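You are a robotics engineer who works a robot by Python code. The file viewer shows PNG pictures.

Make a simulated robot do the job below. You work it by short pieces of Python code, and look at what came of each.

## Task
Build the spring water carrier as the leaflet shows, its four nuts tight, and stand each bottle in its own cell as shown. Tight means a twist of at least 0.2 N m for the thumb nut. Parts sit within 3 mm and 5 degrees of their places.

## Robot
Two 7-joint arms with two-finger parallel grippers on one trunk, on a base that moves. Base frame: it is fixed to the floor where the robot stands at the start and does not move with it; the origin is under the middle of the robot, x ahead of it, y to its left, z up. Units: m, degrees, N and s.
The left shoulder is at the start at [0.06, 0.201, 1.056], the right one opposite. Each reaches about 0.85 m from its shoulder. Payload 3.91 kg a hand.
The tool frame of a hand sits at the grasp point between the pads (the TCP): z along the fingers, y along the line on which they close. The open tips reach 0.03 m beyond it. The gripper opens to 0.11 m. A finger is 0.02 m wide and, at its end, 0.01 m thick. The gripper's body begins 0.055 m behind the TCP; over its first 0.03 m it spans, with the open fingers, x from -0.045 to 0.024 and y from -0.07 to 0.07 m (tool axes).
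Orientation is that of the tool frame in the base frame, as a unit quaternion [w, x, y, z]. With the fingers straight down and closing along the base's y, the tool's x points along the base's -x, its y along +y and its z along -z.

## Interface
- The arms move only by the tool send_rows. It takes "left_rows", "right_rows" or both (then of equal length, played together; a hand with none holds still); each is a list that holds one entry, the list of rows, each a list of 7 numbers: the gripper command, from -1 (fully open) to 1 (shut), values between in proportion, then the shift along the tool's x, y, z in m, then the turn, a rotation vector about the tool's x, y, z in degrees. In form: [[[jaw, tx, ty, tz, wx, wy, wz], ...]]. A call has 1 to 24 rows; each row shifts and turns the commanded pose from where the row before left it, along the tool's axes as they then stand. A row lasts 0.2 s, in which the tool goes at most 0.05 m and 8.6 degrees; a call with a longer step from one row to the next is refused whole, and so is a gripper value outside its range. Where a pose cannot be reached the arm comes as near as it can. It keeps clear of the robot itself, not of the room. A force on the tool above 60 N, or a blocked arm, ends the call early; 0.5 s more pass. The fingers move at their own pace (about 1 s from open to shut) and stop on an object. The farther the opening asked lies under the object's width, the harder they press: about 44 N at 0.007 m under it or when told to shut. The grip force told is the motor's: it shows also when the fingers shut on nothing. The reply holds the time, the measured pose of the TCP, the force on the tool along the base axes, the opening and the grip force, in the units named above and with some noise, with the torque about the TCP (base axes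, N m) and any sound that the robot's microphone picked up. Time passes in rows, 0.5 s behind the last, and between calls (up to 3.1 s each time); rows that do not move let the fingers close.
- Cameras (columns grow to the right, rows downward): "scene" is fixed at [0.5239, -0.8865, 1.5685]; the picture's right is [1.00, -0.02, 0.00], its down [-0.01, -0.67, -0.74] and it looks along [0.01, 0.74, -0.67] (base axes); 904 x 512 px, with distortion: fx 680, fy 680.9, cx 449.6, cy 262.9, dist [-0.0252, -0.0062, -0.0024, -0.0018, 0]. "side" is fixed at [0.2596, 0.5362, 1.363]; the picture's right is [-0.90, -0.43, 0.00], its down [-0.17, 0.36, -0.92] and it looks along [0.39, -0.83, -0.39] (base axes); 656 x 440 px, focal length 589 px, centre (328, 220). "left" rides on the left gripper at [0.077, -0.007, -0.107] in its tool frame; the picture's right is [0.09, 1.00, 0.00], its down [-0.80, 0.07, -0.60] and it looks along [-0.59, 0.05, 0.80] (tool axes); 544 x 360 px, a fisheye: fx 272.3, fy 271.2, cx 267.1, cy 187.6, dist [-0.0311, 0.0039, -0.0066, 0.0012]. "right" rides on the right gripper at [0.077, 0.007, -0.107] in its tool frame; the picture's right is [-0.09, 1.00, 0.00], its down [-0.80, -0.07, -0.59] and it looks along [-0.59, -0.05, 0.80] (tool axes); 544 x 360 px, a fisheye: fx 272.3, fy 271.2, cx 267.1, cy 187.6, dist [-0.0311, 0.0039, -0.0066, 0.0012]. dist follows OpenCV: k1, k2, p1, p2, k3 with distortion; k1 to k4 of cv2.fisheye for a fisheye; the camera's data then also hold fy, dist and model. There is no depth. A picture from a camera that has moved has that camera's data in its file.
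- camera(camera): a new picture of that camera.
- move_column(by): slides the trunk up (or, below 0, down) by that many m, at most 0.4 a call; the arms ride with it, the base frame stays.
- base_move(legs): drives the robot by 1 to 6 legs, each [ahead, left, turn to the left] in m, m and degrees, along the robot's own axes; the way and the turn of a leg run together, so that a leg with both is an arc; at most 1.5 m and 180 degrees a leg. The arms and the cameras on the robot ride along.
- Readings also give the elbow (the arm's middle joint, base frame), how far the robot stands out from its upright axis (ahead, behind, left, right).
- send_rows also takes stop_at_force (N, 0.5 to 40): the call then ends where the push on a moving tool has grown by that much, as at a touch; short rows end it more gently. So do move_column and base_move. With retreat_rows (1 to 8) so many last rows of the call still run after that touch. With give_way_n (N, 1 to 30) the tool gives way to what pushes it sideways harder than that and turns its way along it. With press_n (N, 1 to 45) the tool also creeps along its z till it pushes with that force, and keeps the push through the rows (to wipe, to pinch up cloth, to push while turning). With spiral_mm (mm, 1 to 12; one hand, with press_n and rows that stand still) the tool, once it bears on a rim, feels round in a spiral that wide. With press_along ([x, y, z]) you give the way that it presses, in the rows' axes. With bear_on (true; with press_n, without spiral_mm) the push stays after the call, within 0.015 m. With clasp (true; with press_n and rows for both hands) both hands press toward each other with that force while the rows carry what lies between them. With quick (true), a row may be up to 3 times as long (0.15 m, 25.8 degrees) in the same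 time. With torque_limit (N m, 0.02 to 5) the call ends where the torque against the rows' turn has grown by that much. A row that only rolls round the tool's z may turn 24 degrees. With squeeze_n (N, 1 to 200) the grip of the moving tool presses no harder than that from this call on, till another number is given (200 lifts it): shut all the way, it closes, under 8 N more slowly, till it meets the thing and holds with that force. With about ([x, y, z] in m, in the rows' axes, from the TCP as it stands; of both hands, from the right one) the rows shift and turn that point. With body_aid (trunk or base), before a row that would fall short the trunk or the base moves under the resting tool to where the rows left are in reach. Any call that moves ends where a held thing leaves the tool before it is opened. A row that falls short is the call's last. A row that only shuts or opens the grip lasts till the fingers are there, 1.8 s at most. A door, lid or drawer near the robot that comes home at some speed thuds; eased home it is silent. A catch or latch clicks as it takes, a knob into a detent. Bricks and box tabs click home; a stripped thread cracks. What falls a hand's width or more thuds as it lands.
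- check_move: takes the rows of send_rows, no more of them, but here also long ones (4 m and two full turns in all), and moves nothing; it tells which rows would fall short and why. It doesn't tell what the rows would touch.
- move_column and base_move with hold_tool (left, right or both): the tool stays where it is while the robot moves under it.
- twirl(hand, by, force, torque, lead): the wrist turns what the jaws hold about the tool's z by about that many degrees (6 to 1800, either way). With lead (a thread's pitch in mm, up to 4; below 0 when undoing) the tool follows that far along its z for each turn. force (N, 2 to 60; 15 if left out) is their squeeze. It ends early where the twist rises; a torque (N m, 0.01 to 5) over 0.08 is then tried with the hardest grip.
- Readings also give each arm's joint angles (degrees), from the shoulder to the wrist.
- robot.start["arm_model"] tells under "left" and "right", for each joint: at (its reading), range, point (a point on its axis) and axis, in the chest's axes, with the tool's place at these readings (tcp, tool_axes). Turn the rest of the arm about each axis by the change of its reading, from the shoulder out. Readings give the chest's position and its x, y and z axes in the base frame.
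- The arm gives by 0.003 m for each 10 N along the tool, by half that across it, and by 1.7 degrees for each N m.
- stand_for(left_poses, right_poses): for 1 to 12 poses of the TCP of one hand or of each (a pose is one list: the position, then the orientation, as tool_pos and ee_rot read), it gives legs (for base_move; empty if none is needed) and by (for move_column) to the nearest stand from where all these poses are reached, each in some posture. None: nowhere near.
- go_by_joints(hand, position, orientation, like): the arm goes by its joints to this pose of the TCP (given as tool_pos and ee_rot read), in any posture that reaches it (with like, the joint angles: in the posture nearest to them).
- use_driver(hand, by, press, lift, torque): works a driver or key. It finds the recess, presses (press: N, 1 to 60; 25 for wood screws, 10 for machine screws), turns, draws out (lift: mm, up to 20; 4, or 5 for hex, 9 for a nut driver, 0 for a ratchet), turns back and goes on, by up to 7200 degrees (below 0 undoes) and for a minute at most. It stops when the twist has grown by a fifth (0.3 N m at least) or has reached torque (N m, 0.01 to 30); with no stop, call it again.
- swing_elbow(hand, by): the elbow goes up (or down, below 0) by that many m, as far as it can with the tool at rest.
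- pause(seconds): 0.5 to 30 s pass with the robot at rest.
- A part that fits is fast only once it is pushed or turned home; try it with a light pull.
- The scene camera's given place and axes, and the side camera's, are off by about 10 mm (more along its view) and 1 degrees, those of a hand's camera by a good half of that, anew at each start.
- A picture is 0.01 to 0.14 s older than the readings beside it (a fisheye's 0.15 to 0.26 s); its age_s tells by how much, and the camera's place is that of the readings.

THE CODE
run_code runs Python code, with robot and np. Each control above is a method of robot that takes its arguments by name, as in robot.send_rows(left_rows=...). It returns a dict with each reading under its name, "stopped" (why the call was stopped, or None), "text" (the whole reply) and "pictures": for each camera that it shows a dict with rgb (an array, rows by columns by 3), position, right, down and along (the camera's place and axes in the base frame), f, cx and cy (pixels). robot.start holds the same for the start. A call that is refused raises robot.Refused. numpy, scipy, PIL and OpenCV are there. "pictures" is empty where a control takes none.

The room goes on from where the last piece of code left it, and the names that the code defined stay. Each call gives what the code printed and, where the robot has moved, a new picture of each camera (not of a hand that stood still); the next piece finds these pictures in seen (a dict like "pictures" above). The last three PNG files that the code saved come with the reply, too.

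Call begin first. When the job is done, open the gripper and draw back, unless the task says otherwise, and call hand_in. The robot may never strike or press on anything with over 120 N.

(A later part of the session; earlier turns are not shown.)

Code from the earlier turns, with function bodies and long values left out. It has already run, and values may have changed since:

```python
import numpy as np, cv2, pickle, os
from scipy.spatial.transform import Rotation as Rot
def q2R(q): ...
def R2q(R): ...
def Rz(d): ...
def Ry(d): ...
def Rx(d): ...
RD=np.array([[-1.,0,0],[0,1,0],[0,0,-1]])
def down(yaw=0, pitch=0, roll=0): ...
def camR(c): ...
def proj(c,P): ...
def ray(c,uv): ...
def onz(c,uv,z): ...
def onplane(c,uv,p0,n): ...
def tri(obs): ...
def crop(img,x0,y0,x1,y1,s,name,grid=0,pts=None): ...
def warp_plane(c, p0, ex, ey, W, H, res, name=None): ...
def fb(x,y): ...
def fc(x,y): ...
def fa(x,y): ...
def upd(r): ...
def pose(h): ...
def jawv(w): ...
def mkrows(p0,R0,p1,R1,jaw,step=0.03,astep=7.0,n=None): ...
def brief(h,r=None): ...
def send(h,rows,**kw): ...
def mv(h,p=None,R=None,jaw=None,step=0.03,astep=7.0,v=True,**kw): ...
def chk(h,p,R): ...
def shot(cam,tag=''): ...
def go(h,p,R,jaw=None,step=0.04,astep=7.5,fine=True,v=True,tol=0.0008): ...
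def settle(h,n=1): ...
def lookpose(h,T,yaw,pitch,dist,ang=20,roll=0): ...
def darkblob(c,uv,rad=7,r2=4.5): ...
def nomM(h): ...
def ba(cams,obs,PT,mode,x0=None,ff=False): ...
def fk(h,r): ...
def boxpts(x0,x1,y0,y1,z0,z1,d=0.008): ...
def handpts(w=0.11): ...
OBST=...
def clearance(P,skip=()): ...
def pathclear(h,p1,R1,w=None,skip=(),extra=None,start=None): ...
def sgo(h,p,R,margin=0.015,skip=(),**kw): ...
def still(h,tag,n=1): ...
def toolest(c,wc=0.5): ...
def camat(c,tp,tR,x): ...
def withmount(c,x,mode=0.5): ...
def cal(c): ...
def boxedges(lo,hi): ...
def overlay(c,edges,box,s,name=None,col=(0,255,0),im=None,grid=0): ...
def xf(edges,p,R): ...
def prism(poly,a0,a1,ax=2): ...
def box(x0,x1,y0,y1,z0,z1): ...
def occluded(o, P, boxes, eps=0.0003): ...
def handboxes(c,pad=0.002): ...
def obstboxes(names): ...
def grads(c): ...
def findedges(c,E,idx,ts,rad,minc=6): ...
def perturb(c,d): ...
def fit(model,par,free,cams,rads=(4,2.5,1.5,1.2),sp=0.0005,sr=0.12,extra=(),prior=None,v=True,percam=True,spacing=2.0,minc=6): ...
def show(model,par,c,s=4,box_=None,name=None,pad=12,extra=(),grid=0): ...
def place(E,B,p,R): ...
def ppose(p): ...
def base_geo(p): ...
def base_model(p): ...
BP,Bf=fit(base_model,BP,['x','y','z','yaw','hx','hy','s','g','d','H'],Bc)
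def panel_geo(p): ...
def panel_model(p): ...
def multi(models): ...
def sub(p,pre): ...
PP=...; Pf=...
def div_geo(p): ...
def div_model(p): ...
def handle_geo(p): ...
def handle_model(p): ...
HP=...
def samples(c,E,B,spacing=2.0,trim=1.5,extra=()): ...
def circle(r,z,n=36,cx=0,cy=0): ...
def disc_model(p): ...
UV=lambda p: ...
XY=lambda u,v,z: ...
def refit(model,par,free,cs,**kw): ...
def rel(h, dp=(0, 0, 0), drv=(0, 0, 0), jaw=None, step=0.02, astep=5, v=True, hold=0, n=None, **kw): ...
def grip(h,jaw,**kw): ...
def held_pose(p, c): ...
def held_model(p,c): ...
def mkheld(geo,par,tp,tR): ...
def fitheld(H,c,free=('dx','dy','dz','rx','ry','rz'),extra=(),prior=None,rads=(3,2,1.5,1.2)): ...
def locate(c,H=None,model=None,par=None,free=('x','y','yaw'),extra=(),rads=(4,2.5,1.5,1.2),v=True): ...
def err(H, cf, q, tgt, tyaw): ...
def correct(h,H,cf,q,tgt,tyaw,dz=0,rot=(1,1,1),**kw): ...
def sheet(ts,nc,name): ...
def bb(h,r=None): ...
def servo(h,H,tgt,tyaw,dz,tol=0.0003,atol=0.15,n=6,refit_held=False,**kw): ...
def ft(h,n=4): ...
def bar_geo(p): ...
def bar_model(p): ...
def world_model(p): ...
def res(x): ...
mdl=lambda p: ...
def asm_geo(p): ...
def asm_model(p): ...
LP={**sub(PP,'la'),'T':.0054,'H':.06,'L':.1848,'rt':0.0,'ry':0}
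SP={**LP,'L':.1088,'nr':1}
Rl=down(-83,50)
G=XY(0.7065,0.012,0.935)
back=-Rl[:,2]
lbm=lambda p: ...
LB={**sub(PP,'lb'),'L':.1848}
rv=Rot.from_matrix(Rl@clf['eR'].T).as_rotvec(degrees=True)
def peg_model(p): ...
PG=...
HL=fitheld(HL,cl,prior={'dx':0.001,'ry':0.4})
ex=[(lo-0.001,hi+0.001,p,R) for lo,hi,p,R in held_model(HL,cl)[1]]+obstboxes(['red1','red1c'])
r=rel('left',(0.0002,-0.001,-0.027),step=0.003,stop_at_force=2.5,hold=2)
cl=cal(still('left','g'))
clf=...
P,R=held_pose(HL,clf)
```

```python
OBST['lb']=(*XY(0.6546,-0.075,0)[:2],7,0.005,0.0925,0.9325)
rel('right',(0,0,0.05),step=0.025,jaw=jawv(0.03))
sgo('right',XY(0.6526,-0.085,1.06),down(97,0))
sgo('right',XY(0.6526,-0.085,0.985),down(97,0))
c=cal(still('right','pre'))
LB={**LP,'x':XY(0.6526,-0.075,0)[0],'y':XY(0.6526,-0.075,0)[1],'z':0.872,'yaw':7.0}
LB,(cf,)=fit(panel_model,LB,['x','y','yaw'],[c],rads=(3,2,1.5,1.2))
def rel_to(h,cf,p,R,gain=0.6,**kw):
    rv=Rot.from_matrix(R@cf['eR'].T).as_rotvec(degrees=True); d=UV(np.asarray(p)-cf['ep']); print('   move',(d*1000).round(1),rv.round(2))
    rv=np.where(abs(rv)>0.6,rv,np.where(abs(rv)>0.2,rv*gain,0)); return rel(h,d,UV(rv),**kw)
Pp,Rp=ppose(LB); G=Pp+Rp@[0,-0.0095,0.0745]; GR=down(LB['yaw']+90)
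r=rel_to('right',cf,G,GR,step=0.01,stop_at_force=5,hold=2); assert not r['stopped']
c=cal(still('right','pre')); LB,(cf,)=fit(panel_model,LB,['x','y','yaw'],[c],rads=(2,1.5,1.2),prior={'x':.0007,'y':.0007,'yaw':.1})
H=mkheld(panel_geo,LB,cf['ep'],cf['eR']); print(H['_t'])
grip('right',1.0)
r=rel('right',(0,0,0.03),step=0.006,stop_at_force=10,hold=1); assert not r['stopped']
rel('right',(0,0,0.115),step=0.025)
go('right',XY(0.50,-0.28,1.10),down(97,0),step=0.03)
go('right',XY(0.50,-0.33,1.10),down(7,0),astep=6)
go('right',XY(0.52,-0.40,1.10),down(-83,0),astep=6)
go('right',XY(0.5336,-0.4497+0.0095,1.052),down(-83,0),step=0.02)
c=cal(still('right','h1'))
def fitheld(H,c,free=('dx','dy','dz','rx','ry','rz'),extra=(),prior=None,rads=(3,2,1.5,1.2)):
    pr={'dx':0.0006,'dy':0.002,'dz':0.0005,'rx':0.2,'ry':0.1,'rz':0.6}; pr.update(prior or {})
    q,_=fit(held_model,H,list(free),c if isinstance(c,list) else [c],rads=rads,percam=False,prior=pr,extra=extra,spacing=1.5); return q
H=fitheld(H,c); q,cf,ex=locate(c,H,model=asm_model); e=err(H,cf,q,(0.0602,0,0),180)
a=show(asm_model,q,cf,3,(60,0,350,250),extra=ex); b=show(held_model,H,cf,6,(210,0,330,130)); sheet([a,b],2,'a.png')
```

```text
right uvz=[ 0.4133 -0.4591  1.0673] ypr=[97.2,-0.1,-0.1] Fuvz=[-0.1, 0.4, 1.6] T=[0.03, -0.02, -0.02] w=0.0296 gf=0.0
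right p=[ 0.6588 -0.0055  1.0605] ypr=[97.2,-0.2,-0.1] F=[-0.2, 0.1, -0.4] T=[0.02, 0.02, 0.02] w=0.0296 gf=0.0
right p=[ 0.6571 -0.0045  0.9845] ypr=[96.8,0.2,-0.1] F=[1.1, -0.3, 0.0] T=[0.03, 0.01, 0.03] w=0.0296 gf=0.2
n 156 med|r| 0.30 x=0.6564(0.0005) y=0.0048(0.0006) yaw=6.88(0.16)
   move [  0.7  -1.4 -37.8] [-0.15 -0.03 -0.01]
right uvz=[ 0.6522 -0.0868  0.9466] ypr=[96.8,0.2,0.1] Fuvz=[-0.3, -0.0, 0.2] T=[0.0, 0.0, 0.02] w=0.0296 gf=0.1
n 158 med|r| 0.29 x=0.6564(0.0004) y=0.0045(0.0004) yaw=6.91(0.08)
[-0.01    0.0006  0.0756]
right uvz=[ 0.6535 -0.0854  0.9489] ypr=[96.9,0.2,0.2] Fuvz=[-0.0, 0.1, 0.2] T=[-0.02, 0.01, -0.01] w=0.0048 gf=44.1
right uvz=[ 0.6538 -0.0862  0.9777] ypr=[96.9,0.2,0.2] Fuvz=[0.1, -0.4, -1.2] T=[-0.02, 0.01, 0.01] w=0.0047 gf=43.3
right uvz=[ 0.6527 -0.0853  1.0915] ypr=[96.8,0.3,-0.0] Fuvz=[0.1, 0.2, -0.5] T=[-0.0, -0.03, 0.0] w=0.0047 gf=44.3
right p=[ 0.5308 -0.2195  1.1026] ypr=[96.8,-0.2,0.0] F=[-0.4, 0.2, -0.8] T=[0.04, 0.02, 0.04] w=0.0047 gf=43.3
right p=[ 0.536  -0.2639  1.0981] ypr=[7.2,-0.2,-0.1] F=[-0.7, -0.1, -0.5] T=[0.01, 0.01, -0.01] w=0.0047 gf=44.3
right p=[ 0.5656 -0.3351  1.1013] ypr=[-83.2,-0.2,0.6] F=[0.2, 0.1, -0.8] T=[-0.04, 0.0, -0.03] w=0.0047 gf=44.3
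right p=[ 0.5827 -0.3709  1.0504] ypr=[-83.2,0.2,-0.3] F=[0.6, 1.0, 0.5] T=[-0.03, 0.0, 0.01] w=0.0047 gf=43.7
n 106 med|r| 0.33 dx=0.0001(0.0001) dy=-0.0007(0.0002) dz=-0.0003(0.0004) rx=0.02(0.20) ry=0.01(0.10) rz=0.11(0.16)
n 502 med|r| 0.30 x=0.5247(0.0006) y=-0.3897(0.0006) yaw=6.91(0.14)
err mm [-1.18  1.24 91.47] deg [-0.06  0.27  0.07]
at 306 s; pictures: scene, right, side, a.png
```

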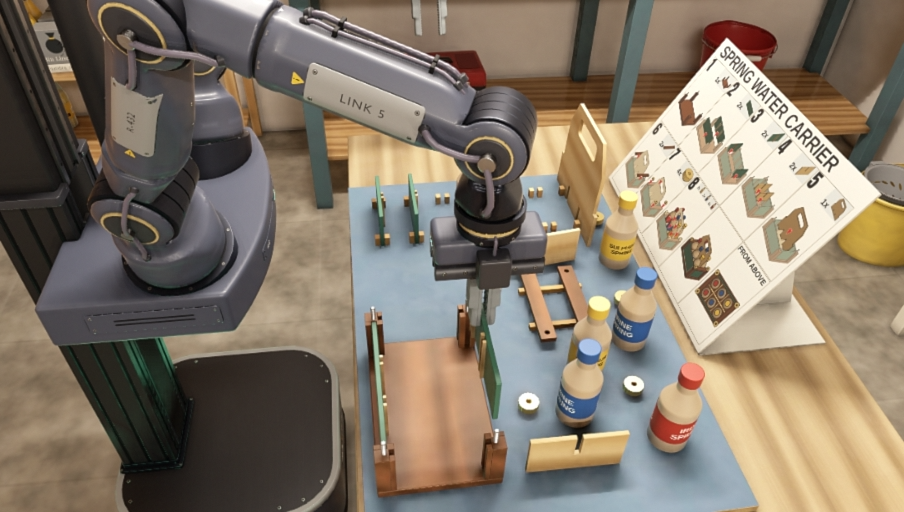

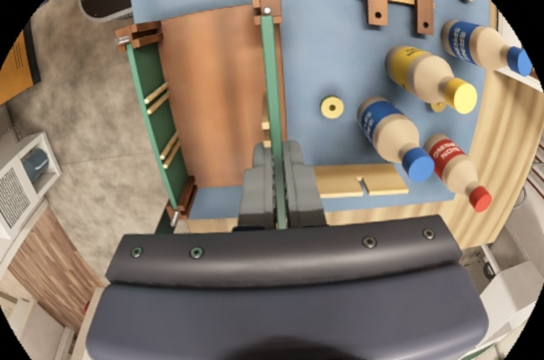

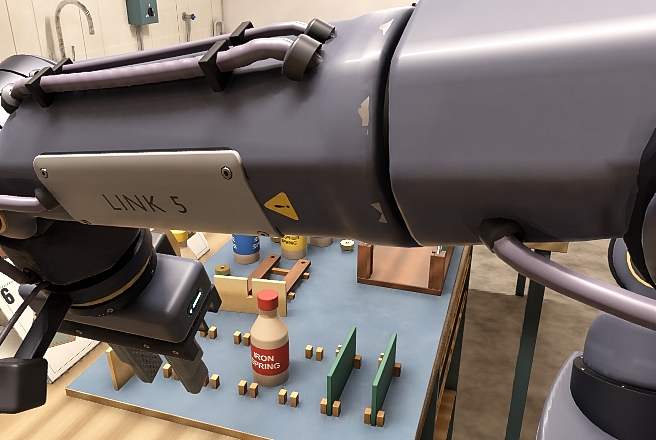

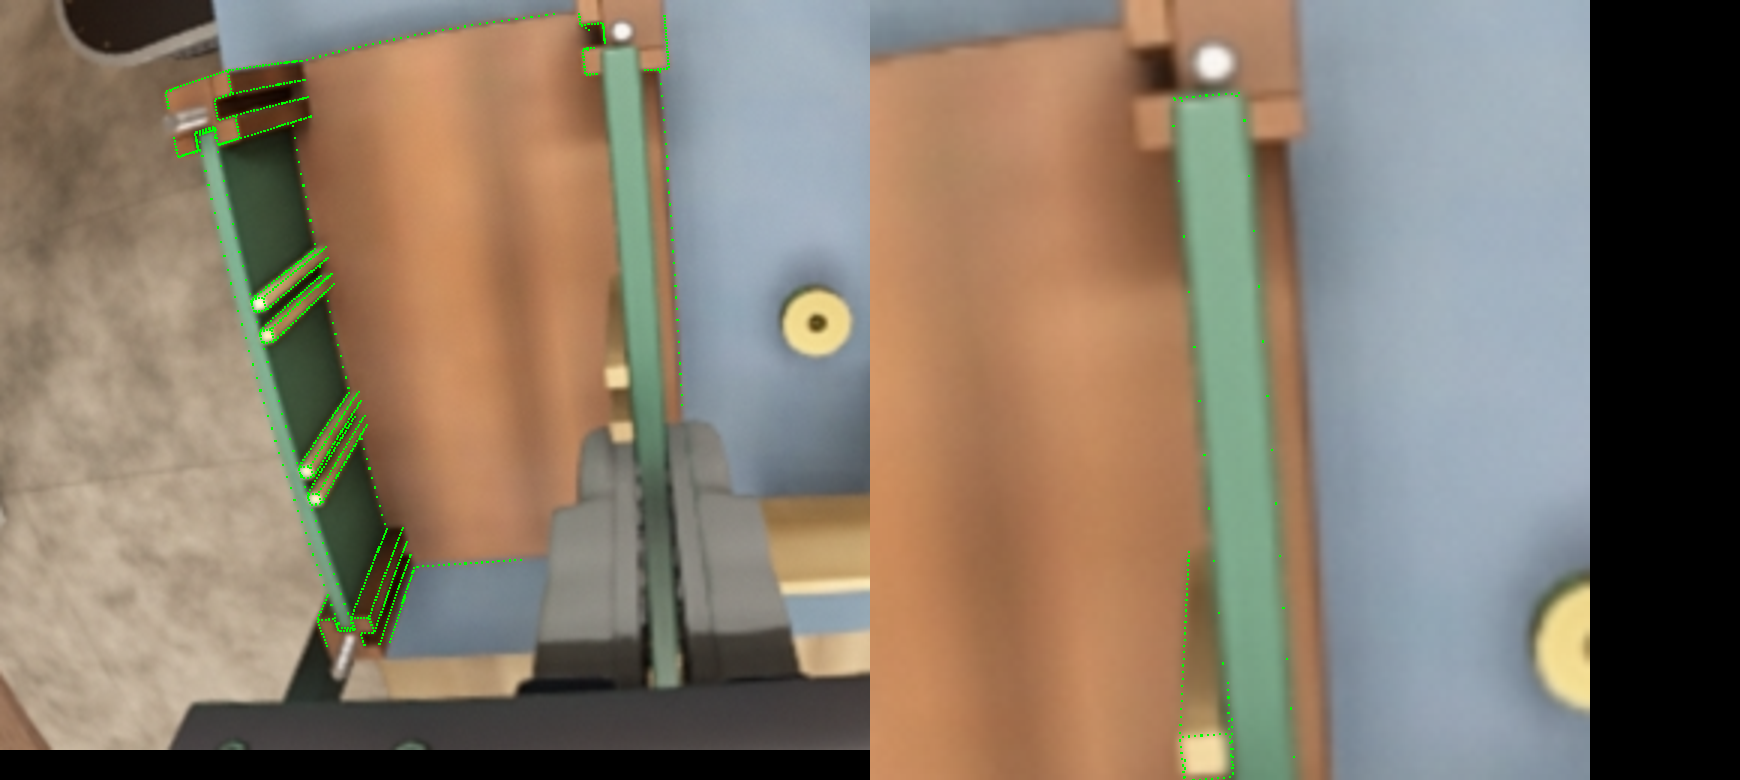

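```python
def servo(h,H,tgt,tyaw,dz,tol=0.0003,atol=0.15,n=6,gain=0.65,**kw):
    kw.setdefault('model',asm_model)
    for i in range(n):
        c=cal(still(h,'sv'))
        q,cf,ex=locate(c,H,v=False,**kw); e,rv,RB,P=err(H,cf,q,tgt,tyaw)
        if max(abs(e[0]),abs(e[1]))<tol and abs(e[2]-dz)<0.001 and abs(rv[2])<atol and max(abs(rv[:2]))<0.4: break
        if i==n-1: break
        rv=np.where(abs(rv)>0.7,rv*0.85,rv*0.5*np.array([abs(rv[0])>0.35,abs(rv[1])>0.35,abs(rv[2])>atol]))
        dR=Rot.from_rotvec(-RB@rv,degrees=True).as_matrix(); d=e-[0,0,dz]; d=np.where(abs(d)>0.002,d-np.sign(d)*0.0005,d*gain)
        newp=P-RB@d+dR@(cf['ep']-P)
        r=rel(h,UV(newp-cf['ep']),UV(-RB@rv),step=0.008,v=False,stop_at_force=3,hold=2)
        if r['stopped']: print(bb(h)); break
    return q,cf,ex,e
def meas(h,H,tgt,tyaw,**kw):
    kw.setdefault('model',asm_model)
    c=cal(still(h,'m')); q,cf,ex=locate(c,H,v=False,**kw); e,rv,RB,P=err(H,cf,q,tgt,tyaw); return q,cf,ex,e
T2=(0.0602,0.0009,0)
q,cf,ex,e=servo('right',H,T2,180,0.063)
r=rel('right',(0,0,-0.008),step=0.002,stop_at_force=3,hold=2)
q,cf,ex,e=meas('right',H,T2,180)
```

```text
err mm [-1.24  0.25 91.02] deg [-0.06  0.25  0.05]
err mm [-0.89  0.05 64.88] deg [-0.08  0.21  0.  ]
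err mm [ 0.34 -0.3  62.71] deg [-0.04  0.24 -0.  ]
err mm [ 0.48  0.54 63.47] deg [-0.05  0.25  0.01]
err mm [-0.4   0.56 62.75] deg [-0.07  0.26  0.01]
err mm [-0.36  0.4  64.03] deg [-0.06  0.22  0.  ]
right uvz=[ 0.534  -0.4405  1.0147] ypr=[-83.0,0.2,-0.3] Fuvz=[0.2, 0.1, -0.6] T=[-0.01, 0.0, 0.03] w=0.0047 gf=43.9
err mm [-0.04 -0.43 55.88] deg [-0.06  0.26 -0.03]
at 316 s; pictures: scene, right, side
```

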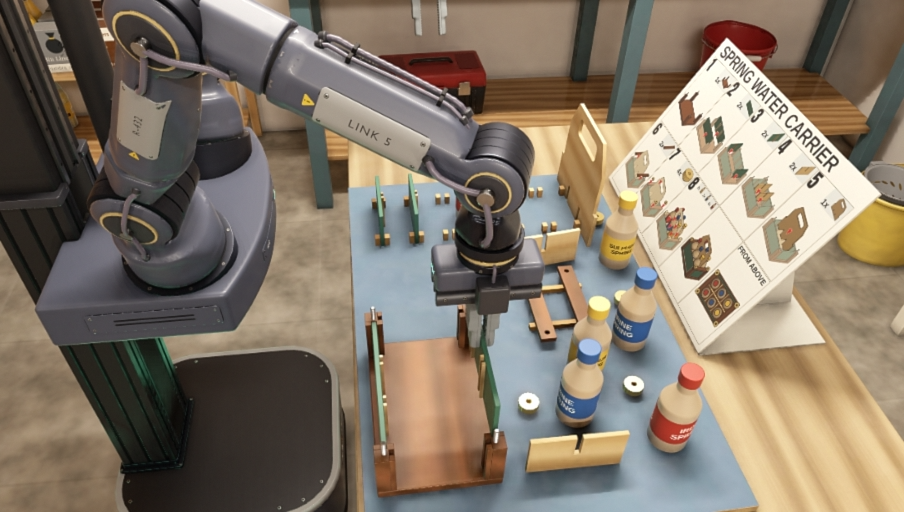

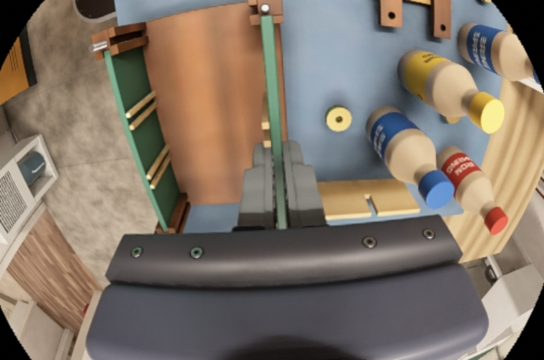

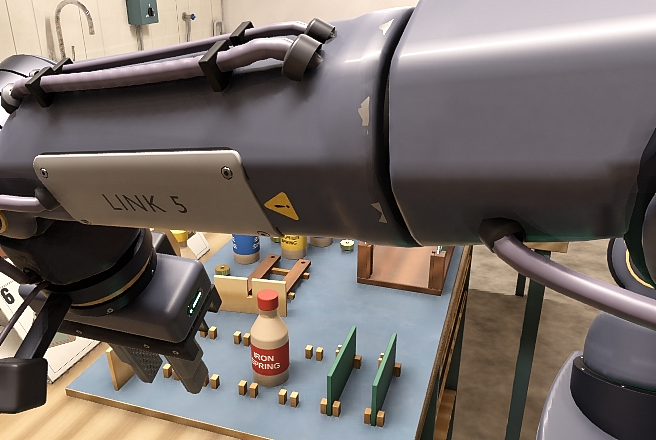

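```python
def seat(h,H,tgt,tyaw,e,step=0.004,f=5,**kw):
    r=rel(h,(0,0,-e[2]-0.002),step=step,stop_at_force=f,hold=2)
    q,cf,ex,e=meas(h,H,tgt,tyaw,**kw); return q,cf,ex,e
def letgo(h,w=0.025,up=0.06):
    grip(h,jawv(w)); rel(h,(0,0,up),step=0.015,hold=2,stop_at_force=6)
q,cf,ex,e=seat('right',H,T2,180,e)
if abs(e[2])<0.0015:
    letgo('right')
    BP['_parts']['w2']=(panel_geo,LP,(0.0602,0,0),180); OBST.pop('lb')
    c=cal(still('right','after'))
    q,(cf,)=fit(asm_model,{**BP,'x.w2':0,'z.w2':0},['x','y','yaw','x.w2','z.w2'],[c],rads=(3,2,1.5,1.2))
    show(asm_model,q,cf,3,(60,0,400,250),'a.png')
```

```text
right uvz=[ 0.5346 -0.4402  0.96  ] ypr=[-83.2,0.3,-0.2] Fuvz=[-0.2, -0.7, -0.8] T=[-0.02, -0.05, -0.01] w=0.0047 gf=43.8 STOP:stopped in row 16 (right hand): the force on the tool changed by as much as was asked; the commanded pose now 
err mm [-0.15 -1.08  0.85] deg [-0.03  0.12  0.01]
right uvz=[ 0.5346 -0.4404  0.9602] ypr=[-83.2,0.2,-0.3] Fuvz=[-0.1, 0.0, -0.4] T=[0.02, 0.02, -0.02] w=0.0248 gf=0.2
right uvz=[ 0.5328 -0.4405  1.0204] ypr=[-83.2,0.2,-0.3] Fuvz=[0.3, 0.2, 0.3] T=[-0.01, -0.01, 0.02] w=0.0248 gf=0.0
n 744 med|r| 0.27 x=0.5239(0.0005) y=-0.3890(0.0005) yaw=6.95(0.13) x.w2=-0.0003(0.0001) z.w2=0.0011(0.0008)
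at 324 s; pictures: scene, right, side, a.png
```

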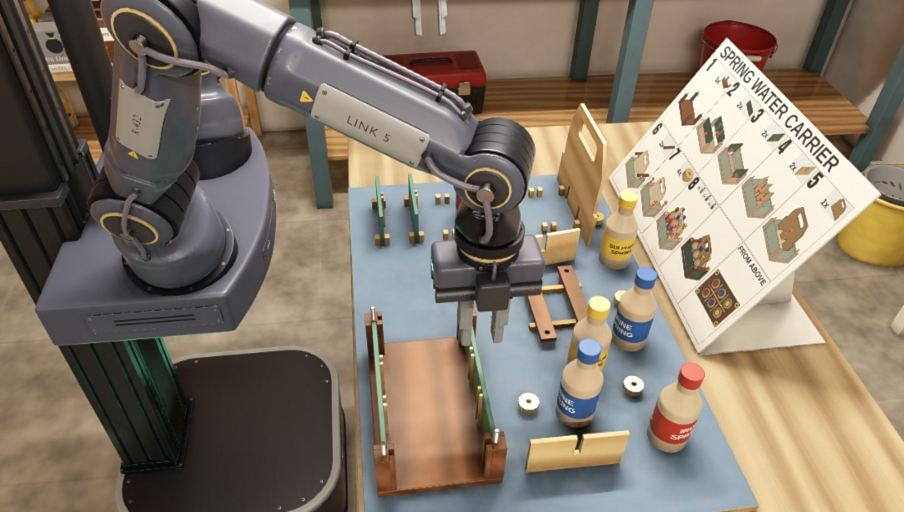

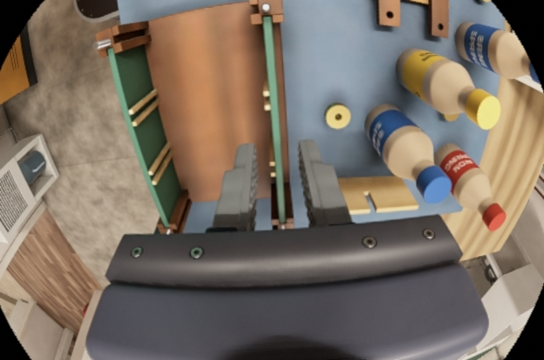

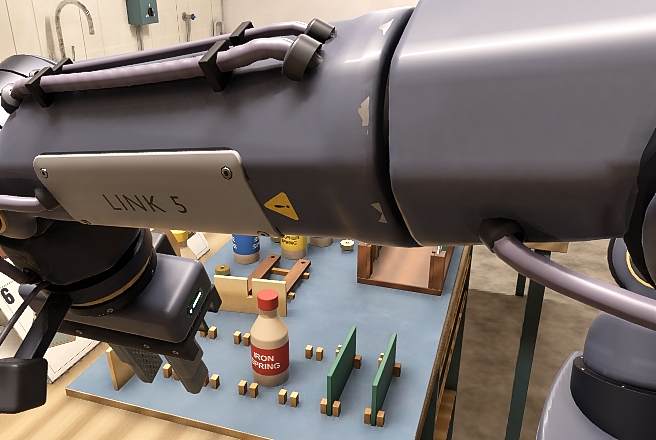

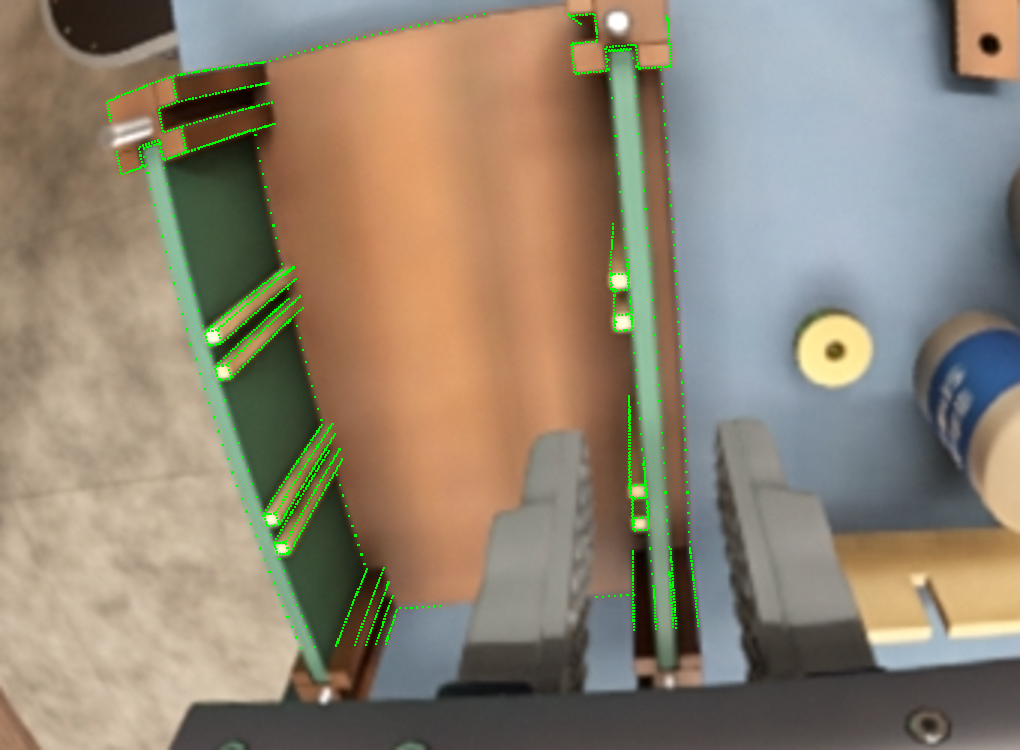

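```python
def pick_plate(h,geo,model,par,yaw_off,off,zt,w=0.03,hover=0.04,lift=0.03,extra=(),pre=None,free=('x','y','yaw')):
    Pp,Rp=ppose(par); G=Pp+Rp@[0,off,zt]; GR=down(par['yaw']+yaw_off)
    assert sgo(h,G+[0,0,hover],GR,jaw=jawv(w),margin=0.004)
    c=cal(still(h,'pre')); par,(cf,)=fit(model,par,list(free),[c],rads=(3,2,1.5,1.2),extra=extra)
    Pp,Rp=ppose(par); G=Pp+Rp@[0,off,zt]; GR=down(par['yaw']+yaw_off)
    r=rel_to(h,cf,G,GR,step=0.01,stop_at_force=4,hold=2); assert not r['stopped']
    c=cal(still(h,'pre')); par,(cf,)=fit(model,par,list(free),[c],rads=(2,1.5,1.2),prior={'x':.0007,'y':.0007,'yaw':.15},extra=extra)
    H=mkheld(geo,par,cf['ep'],cf['eR']); print('in tool',H['_t'])
    assert abs(H['_t'][1])<0.0015
    H['_t'][1]=0
    grip(h,1.0)
    r=rel(h,(0,0,lift),step=0.006,stop_at_force=10,hold=1); assert not r['stopped']
    return H
def tcp_for(H,q,tgt,tyaw,dz):
    B,RB=ppose(q); Rp=RB@Rz(tyaw); Rt=Rp@H['_R'].T; e=Rot.from_matrix(Rt@RD.T).as_euler('ZYX',degrees=True)
    return B+RB@np.array(tgt)+[0,0,dz]-Rt@H['_t'],Rt
rel('right',(0,0,0.04),step=0.025,jaw=jawv(0.03))
SA={**SP,'x':PP['x.sa'],'y':PP['y.sa'],'z':0.872,'yaw':7.0}
sgo('right',XY(0.45,-0.10,1.06),down(-83,0))
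H=pick_plate('right',panel_geo,panel_model,SA,-90,0.021,0.072); OBST.pop('sa')
rel('right',(0,0,0.09),step=0.025)
go('right',XY(0.45,-0.25,1.07),down(-83,0),step=0.03)
T3=(0,-0.0983,0); p,R=tcp_for(H,BP,T3,90,0.092)
go('right',p+[0,0,0.015],R,step=0.03,astep=6); go('right',p,R)
c=cal(still('right','h1')); H=fitheld(H,c); q,cf,ex=locate(c,H,model=asm_model); e=err(H,cf,q,T3,90)
a=show(asm_model,q,cf,3,(200,0,500,250),extra=ex); b=show(held_model,H,cf,6,(210,50,330,180)); sheet([a,b],2,'a.png')
```

```text
right uvz=[ 0.5347 -0.4406  1.0609] ypr=[-83.2,0.2,-0.3] Fuvz=[0.3, -0.2, 0.0] T=[0.0, 0.02, -0.05] w=0.0298 gf=0.0
right p=[ 0.4569 -0.0445  1.0587] ypr=[-83.0,-0.1,-0.1] F=[0.7, 0.2, 0.5] T=[-0.01, -0.04, 0.0] w=0.0298 gf=0.0
right p=[ 0.4391 -0.0009  0.9847] ypr=[-83.1,-0.1,0.2] F=[1.0, 0.0, -0.3] T=[-0.02, -0.02, -0.01] w=0.0298 gf=0.0
n 158 med|r| 0.37 x=0.4425(0.0005) y=-0.0215(0.0006) yaw=6.91(0.24)
   move [  0.9  -0.6 -40.8] [-0.05  0.2   0.06]
right uvz=[ 0.4366 -0.0547  0.9429] ypr=[-83.1,0.1,0.2] Fuvz=[-0.1, 0.3, -0.1] T=[0.04, -0.0, 0.03] w=0.0298 gf=0.0
n 170 med|r| 0.21 x=0.4426(0.0004) y=-0.0217(0.0004) yaw=6.95(0.12)
in tool [-0.0205 -0.0006  0.071 ]
right uvz=[ 0.4364 -0.0547  0.9432] ypr=[-82.9,0.1,0.1] Fuvz=[0.0, -0.1, 0.1] T=[0.03, -0.0, -0.02] w=0.0047 gf=43.7
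right uvz=[ 0.4373 -0.0558  0.9722] ypr=[-82.9,0.1,0.1] Fuvz=[0.6, -0.3, 0.2] T=[0.03, -0.0, 0.02] w=0.0047 gf=43.9
right uvz=[ 0.4377 -0.055   1.0636] ypr=[-82.8,0.2,0.2] Fuvz=[0.4, -0.5, -0.5] T=[0.01, 0.01, -0.01] w=0.0047 gf=43.9
right p=[ 0.4764 -0.1923  1.0705] ypr=[-82.9,0.1,0.1] F=[0.1, -1.0, -0.2] T=[0.04, -0.02, -0.01] w=0.0047 gf=44.1
right p=[ 0.5161 -0.4916  1.059 ] ypr=[6.5,-0.2,0.4] F=[0.5, -0.8, 0.6] T=[0.0, 0.0, -0.02] w=0.0047 gf=43.6
right p=[ 0.5156 -0.4875  1.0476] ypr=[7.0,0.1,0.2] F=[-0.1, -0.6, 0.1] T=[0.01, 0.01, -0.02] w=0.0047 gf=43.9
n 62 med|r| 0.16 dx=0.0001(0.0003) dy=-0.0001(0.0003) dz=0.0000(0.0005) rx=-0.03(0.19) ry=-0.01(0.09) rz=-0.19(0.46)
n 692 med|r| 0.29 x=0.5254(0.0006) y=-0.3878(0.0006) yaw=7.06(0.13)
err mm [-0.68  0.85 93.88] deg [ 0.08 -0.2  -0.15]
at 346 s; pictures: scene, right, side, a.png
```

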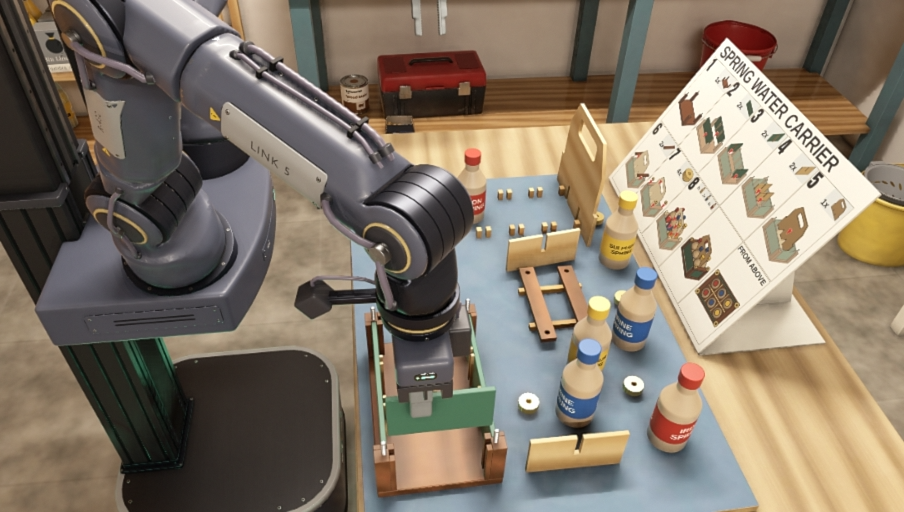

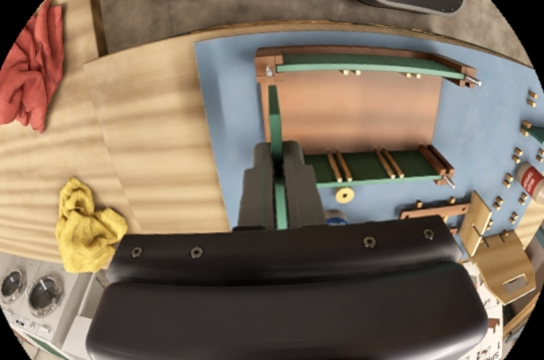

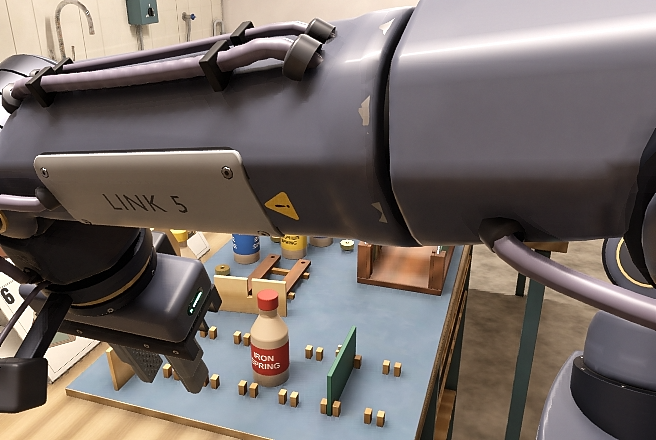

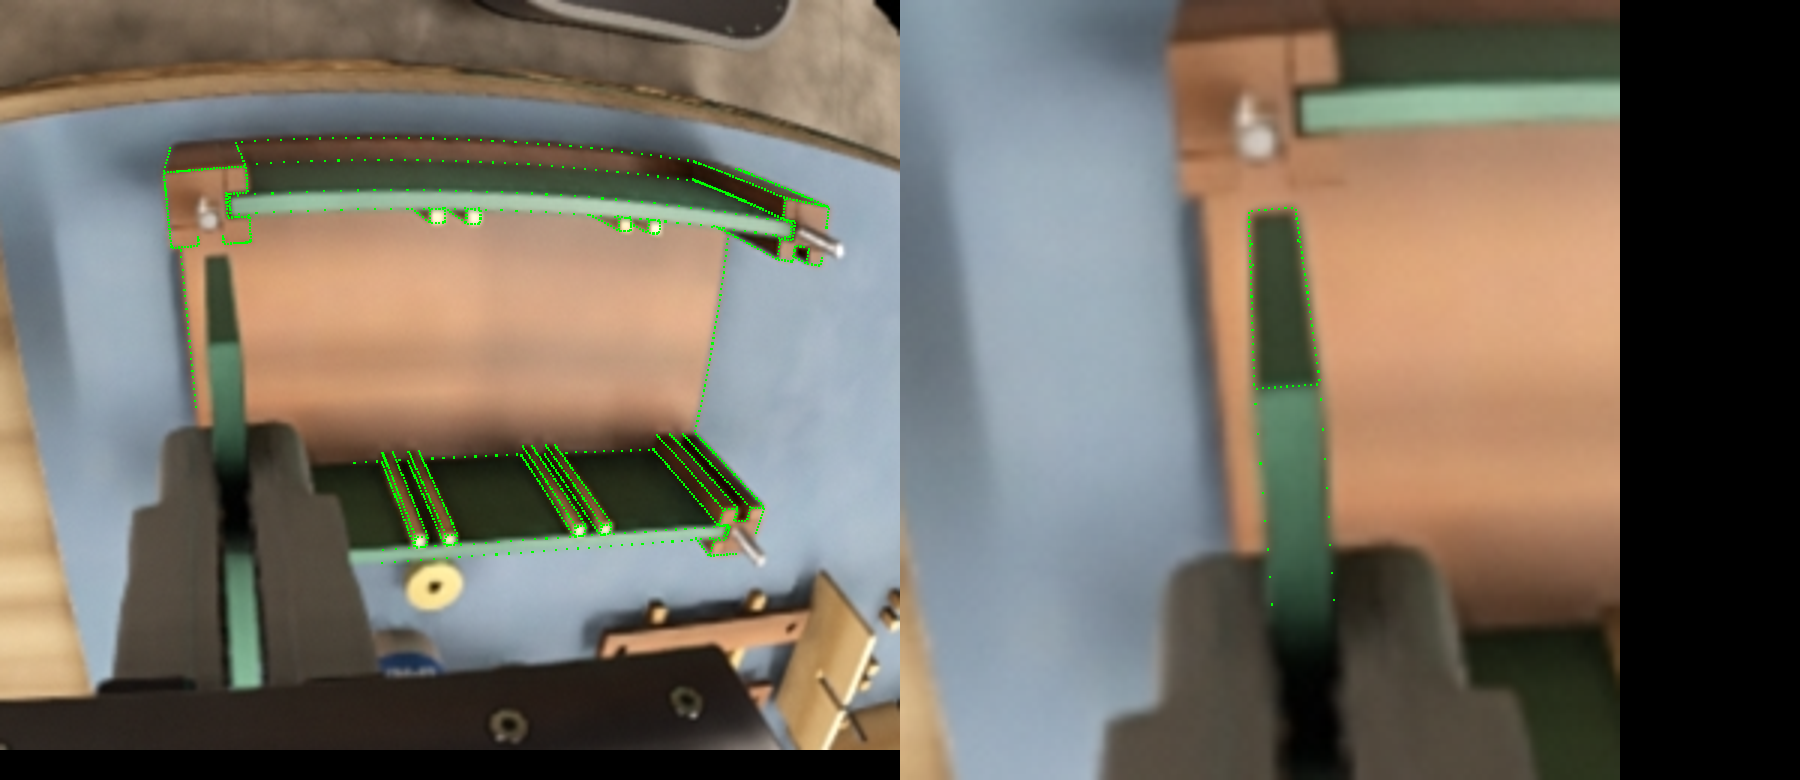

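```python
def enter(h,H,T,tyaw,top=0.0605,**kw):
    q,cf,ex,e=servo(h,H,T,tyaw,top+0.003,tol=0.00035,atol=0.2,**kw)
    r=rel(h,(0,0,-0.008),step=0.002,stop_at_force=3,hold=2)
    q,cf,ex,e=meas(h,H,T,tyaw,**kw); return (not r['stopped']),e
ok,e=enter('right',H,T3,90)
if ok: q,cf,ex,e=seat('right',H,T3,90,e)
```

```text
err mm [-0.66  0.86 93.87] deg [ 0.09 -0.2  -0.14]
err mm [-0.87  0.05 62.98] deg [ 0.12 -0.2  -0.12]
err mm [-0.86  0.03 62.99] deg [ 0.12 -0.21 -0.13]
err mm [ 0.12  0.19 63.82] deg [ 0.03 -0.14 -0.18]
right uvz=[ 0.4547 -0.5488  1.0148] ypr=[7.0,0.1,0.3] Fuvz=[-0.5, 0.2, -0.1] T=[0.0, 0.0, 0.01] w=0.0047 gf=43.9 STOP:stopped in row 4 (right hand): the force on the tool changed by as much as was asked; the commanded pose now l
err mm [ 0.15 -0.16 60.28] deg [ 0.12 -0.23 -0.14]
at 353 s; pictures: scene, right, side
```

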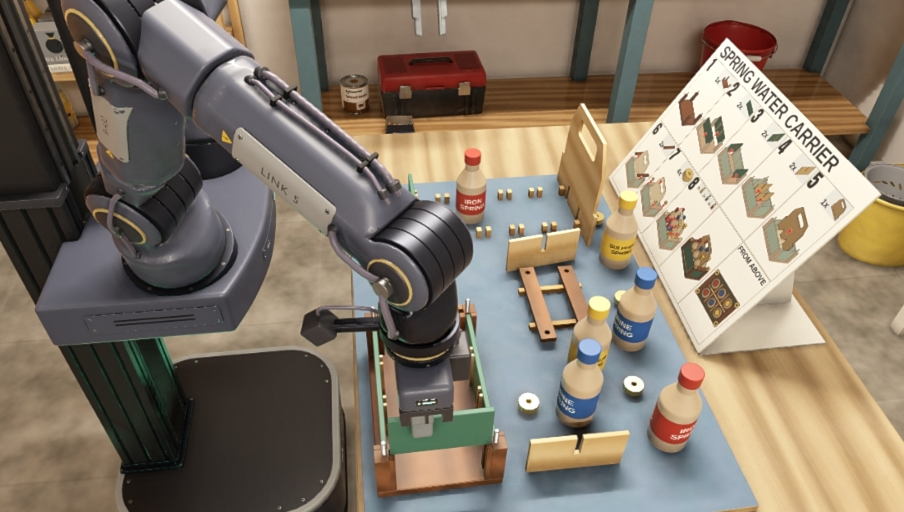

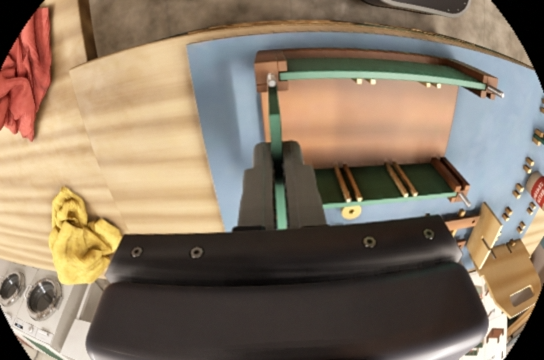

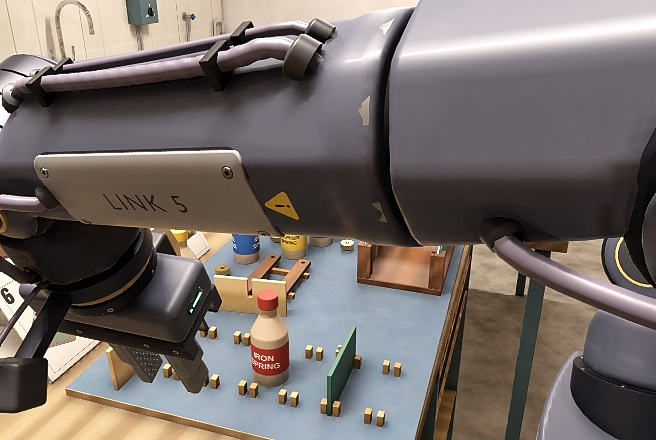

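```python
def contact(h,depth,w=0.3):
    F,T=ft(h,4); Fz=F[2]+w
    # contact at depth below the tcp: T = r x F
    if Fz>1: print('   contact at du=%.3f dv=%.3f'%((-T[1]-depth*F[0])/Fz,(T[0]-depth*F[1])/Fz))
    return F,T
rel('right',(0,0,-0.0015),hold=2); contact('right',0.071)
q,cf,ex,e=meas('right',H,T3,90)
```

```text
right uvz=[ 0.4537 -0.5478  1.0138] ypr=[7.0,0.1,0.3] Fuvz=[-0.0, -0.7, -0.4] T=[-0.05, 0.05, 0.04] w=0.0047 gf=43.4
F [-0.17 -0.27 -0.24] T [-0.012  0.027  0.015] z 1.0129
err mm [ 0.18 -0.15 58.46] deg [ 0.11 -0.22 -0.13]
at 357 s; pictures: scene, side
```

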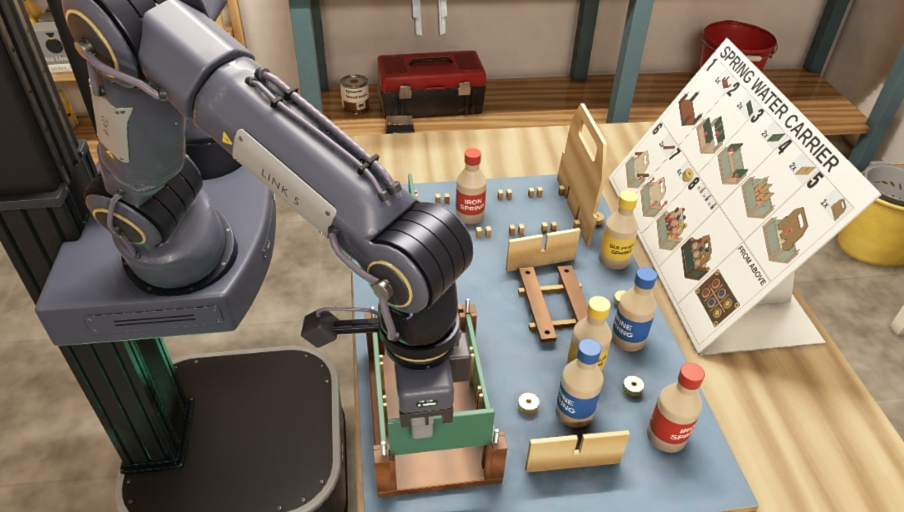

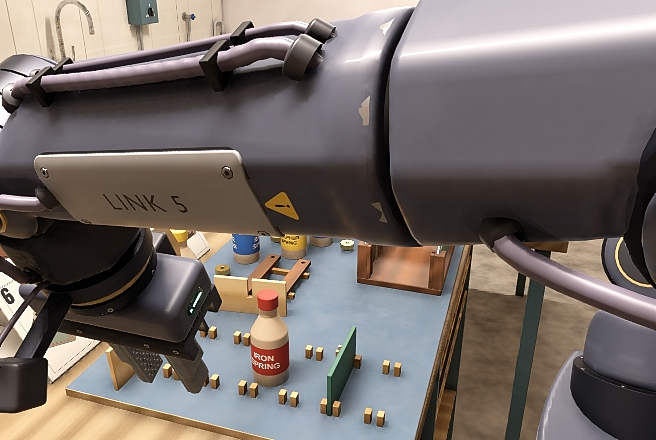

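```python
q,cf,ex,e=seat('right',H,T3,90,e)
assert abs(e[2])<0.0015
letgo('right'); BP['_parts']['e1']=(panel_geo,SP,T3,90)
c=cal(still('right','after'))
q,(cf,)=fit(asm_model,{**BP,'y.e1':0,'z.e1':0},['x','y','yaw','y.e1','z.e1'],[c],rads=(3,2,1.5,1.2))
a0=show(asm_model,q,cf,3,(200,0,500,250))
rel('right',(0,0,0.04),step=0.025,jaw=jawv(0.03))
SB={**SP,'x':PP['x.sb'],'y':PP['y.sb'],'z':0.872,'yaw':7.0}
assert sgo('right',XY(0.48,-0.15,1.06),down(97,0))
H=pick_plate('right',panel_geo,panel_model,SB,90,-0.021,0.073); OBST.pop('sb')
rel('right',(0,0,0.09),step=0.025)
go('right',XY(0.47,-0.22,1.07),down(97,0),step=0.03)
T4=(0,0.0983,0); p,R=tcp_for(H,BP,T4,-90,0.092)
go('right',p+[0,0,0.015],R,step=0.03,astep=6); go('right',p,R)
c=cal(still('right','h1')); H=fitheld(H,c); q,cf,ex=locate(c,H,model=asm_model); e=err(H,cf,q,T4,-90)
a=show(asm_model,q,cf,3,(50,0,350,250),extra=ex); sheet([a0,a],2,'a.png')
```

```text
right uvz=[ 0.4526 -0.548   0.9545] ypr=[7.0,0.1,0.3] Fuvz=[0.0, -1.0, 6.1] T=[0.01, 0.02, 0.0] w=0.0047 gf=43.8 STOP:stopped in row 18 (right hand): the force on the tool changed by as much as was asked; the commanded pose now 
err mm [0.17 0.21 0.76] deg [ 0.16 -0.18 -0.09]
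right uvz=[ 0.4526 -0.5481  0.9547] ypr=[7.0,0.0,0.1] Fuvz=[-0.1, -0.2, 0.0] T=[0.02, -0.02, 0.02] w=0.0248 gf=0.1
right uvz=[ 0.4534 -0.5467  1.0168] ypr=[7.0,0.1,0.1] Fuvz=[-0.0, -0.3, -0.1] T=[0.01, -0.0, 0.04] w=0.0248 gf=0.1
n 930 med|r| 0.31 x=0.5253(0.0006) y=-0.3873(0.0005) yaw=7.13(0.13) y.e1=0.0001(0.0001) z.e1=0.0007(0.0008)
right uvz=[ 0.4538 -0.5481  1.0565] ypr=[7.0,0.0,0.2] Fuvz=[0.2, 0.4, 0.6] T=[0.01, -0.01, -0.02] w=0.0295 gf=0.1
right p=[ 0.493  -0.0913  1.0559] ypr=[97.0,-0.2,-0.2] F=[-0.1, 0.1, -1.3] T=[-0.01, 0.0, -0.01] w=0.0295 gf=0.1
right p=[ 0.4983 -0.0327  0.9874] ypr=[97.1,0.2,-0.2] F=[0.2, -0.2, -0.5] T=[0.02, 0.01, 0.01] w=0.0295 gf=0.1
n 163 med|r| 0.43 x=0.4960(0.0005) y=-0.0135(0.0007) yaw=6.54(0.22)
   move [ -0.1  -2.1 -42. ] [-0.19  0.14 -0.5 ]
right uvz=[ 0.492  -0.0962  0.9469] ypr=[96.6,0.1,-0.1] Fuvz=[-0.1, 0.2, 0.2] T=[0.01, -0.01, -0.02] w=0.0295 gf=0.1
n 165 med|r| 0.40 x=0.4960(0.0004) y=-0.0140(0.0005) yaw=6.53(0.12)
in tool [-0.0212  0.0013  0.0742]
right uvz=[ 0.4903 -0.0956  0.9455] ypr=[96.6,0.1,0.1] Fuvz=[-0.1, -0.1, 0.1] T=[0.02, 0.06, 0.04] w=0.0048 gf=44.0
right uvz=[ 0.4916 -0.0969  0.9753] ypr=[96.6,0.1,-0.1] Fuvz=[-0.1, 0.0, 0.2] T=[-0.05, 0.01, 0.0] w=0.0048 gf=44.3
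right uvz=[ 0.4906 -0.0959  1.0645] ypr=[96.6,0.1,0.1] Fuvz=[-0.2, -0.2, -0.3] T=[-0.03, 0.0, 0.0] w=0.0048 gf=43.8
right p=[ 0.494  -0.1608  1.0703] ypr=[96.6,0.1,0.1] F=[0.1, -0.5, 0.0] T=[0.03, 0.0, 0.02] w=0.0048 gf=44.2
right p=[ 0.4937 -0.295   1.0665] ypr=[7.7,0.3,-0.3] F=[-0.1, 0.7, -0.9] T=[0.0, -0.01, 0.0] w=0.0048 gf=44.4
right p=[ 0.4901 -0.2932  1.0494] ypr=[7.2,0.2,-0.2] F=[0.0, -0.6, -1.0] T=[0.02, 0.0, 0.0] w=0.0048 gf=43.8
n 62 med|r| 0.14 dx=-0.0001(0.0002) dy=-0.0001(0.0003) dz=0.0001(0.0005) rx=-0.03(0.18) ry=-0.01(0.09) rz=0.01(0.46)
n 830 med|r| 0.25 x=0.5258(0.0006) y=-0.3894(0.0006) yaw=7.08(0.13)
err mm [-1.72  1.4  92.47] deg [-0.32 -0.13  0.02]
at 388 s; pictures: scene, right, side, a.png
```

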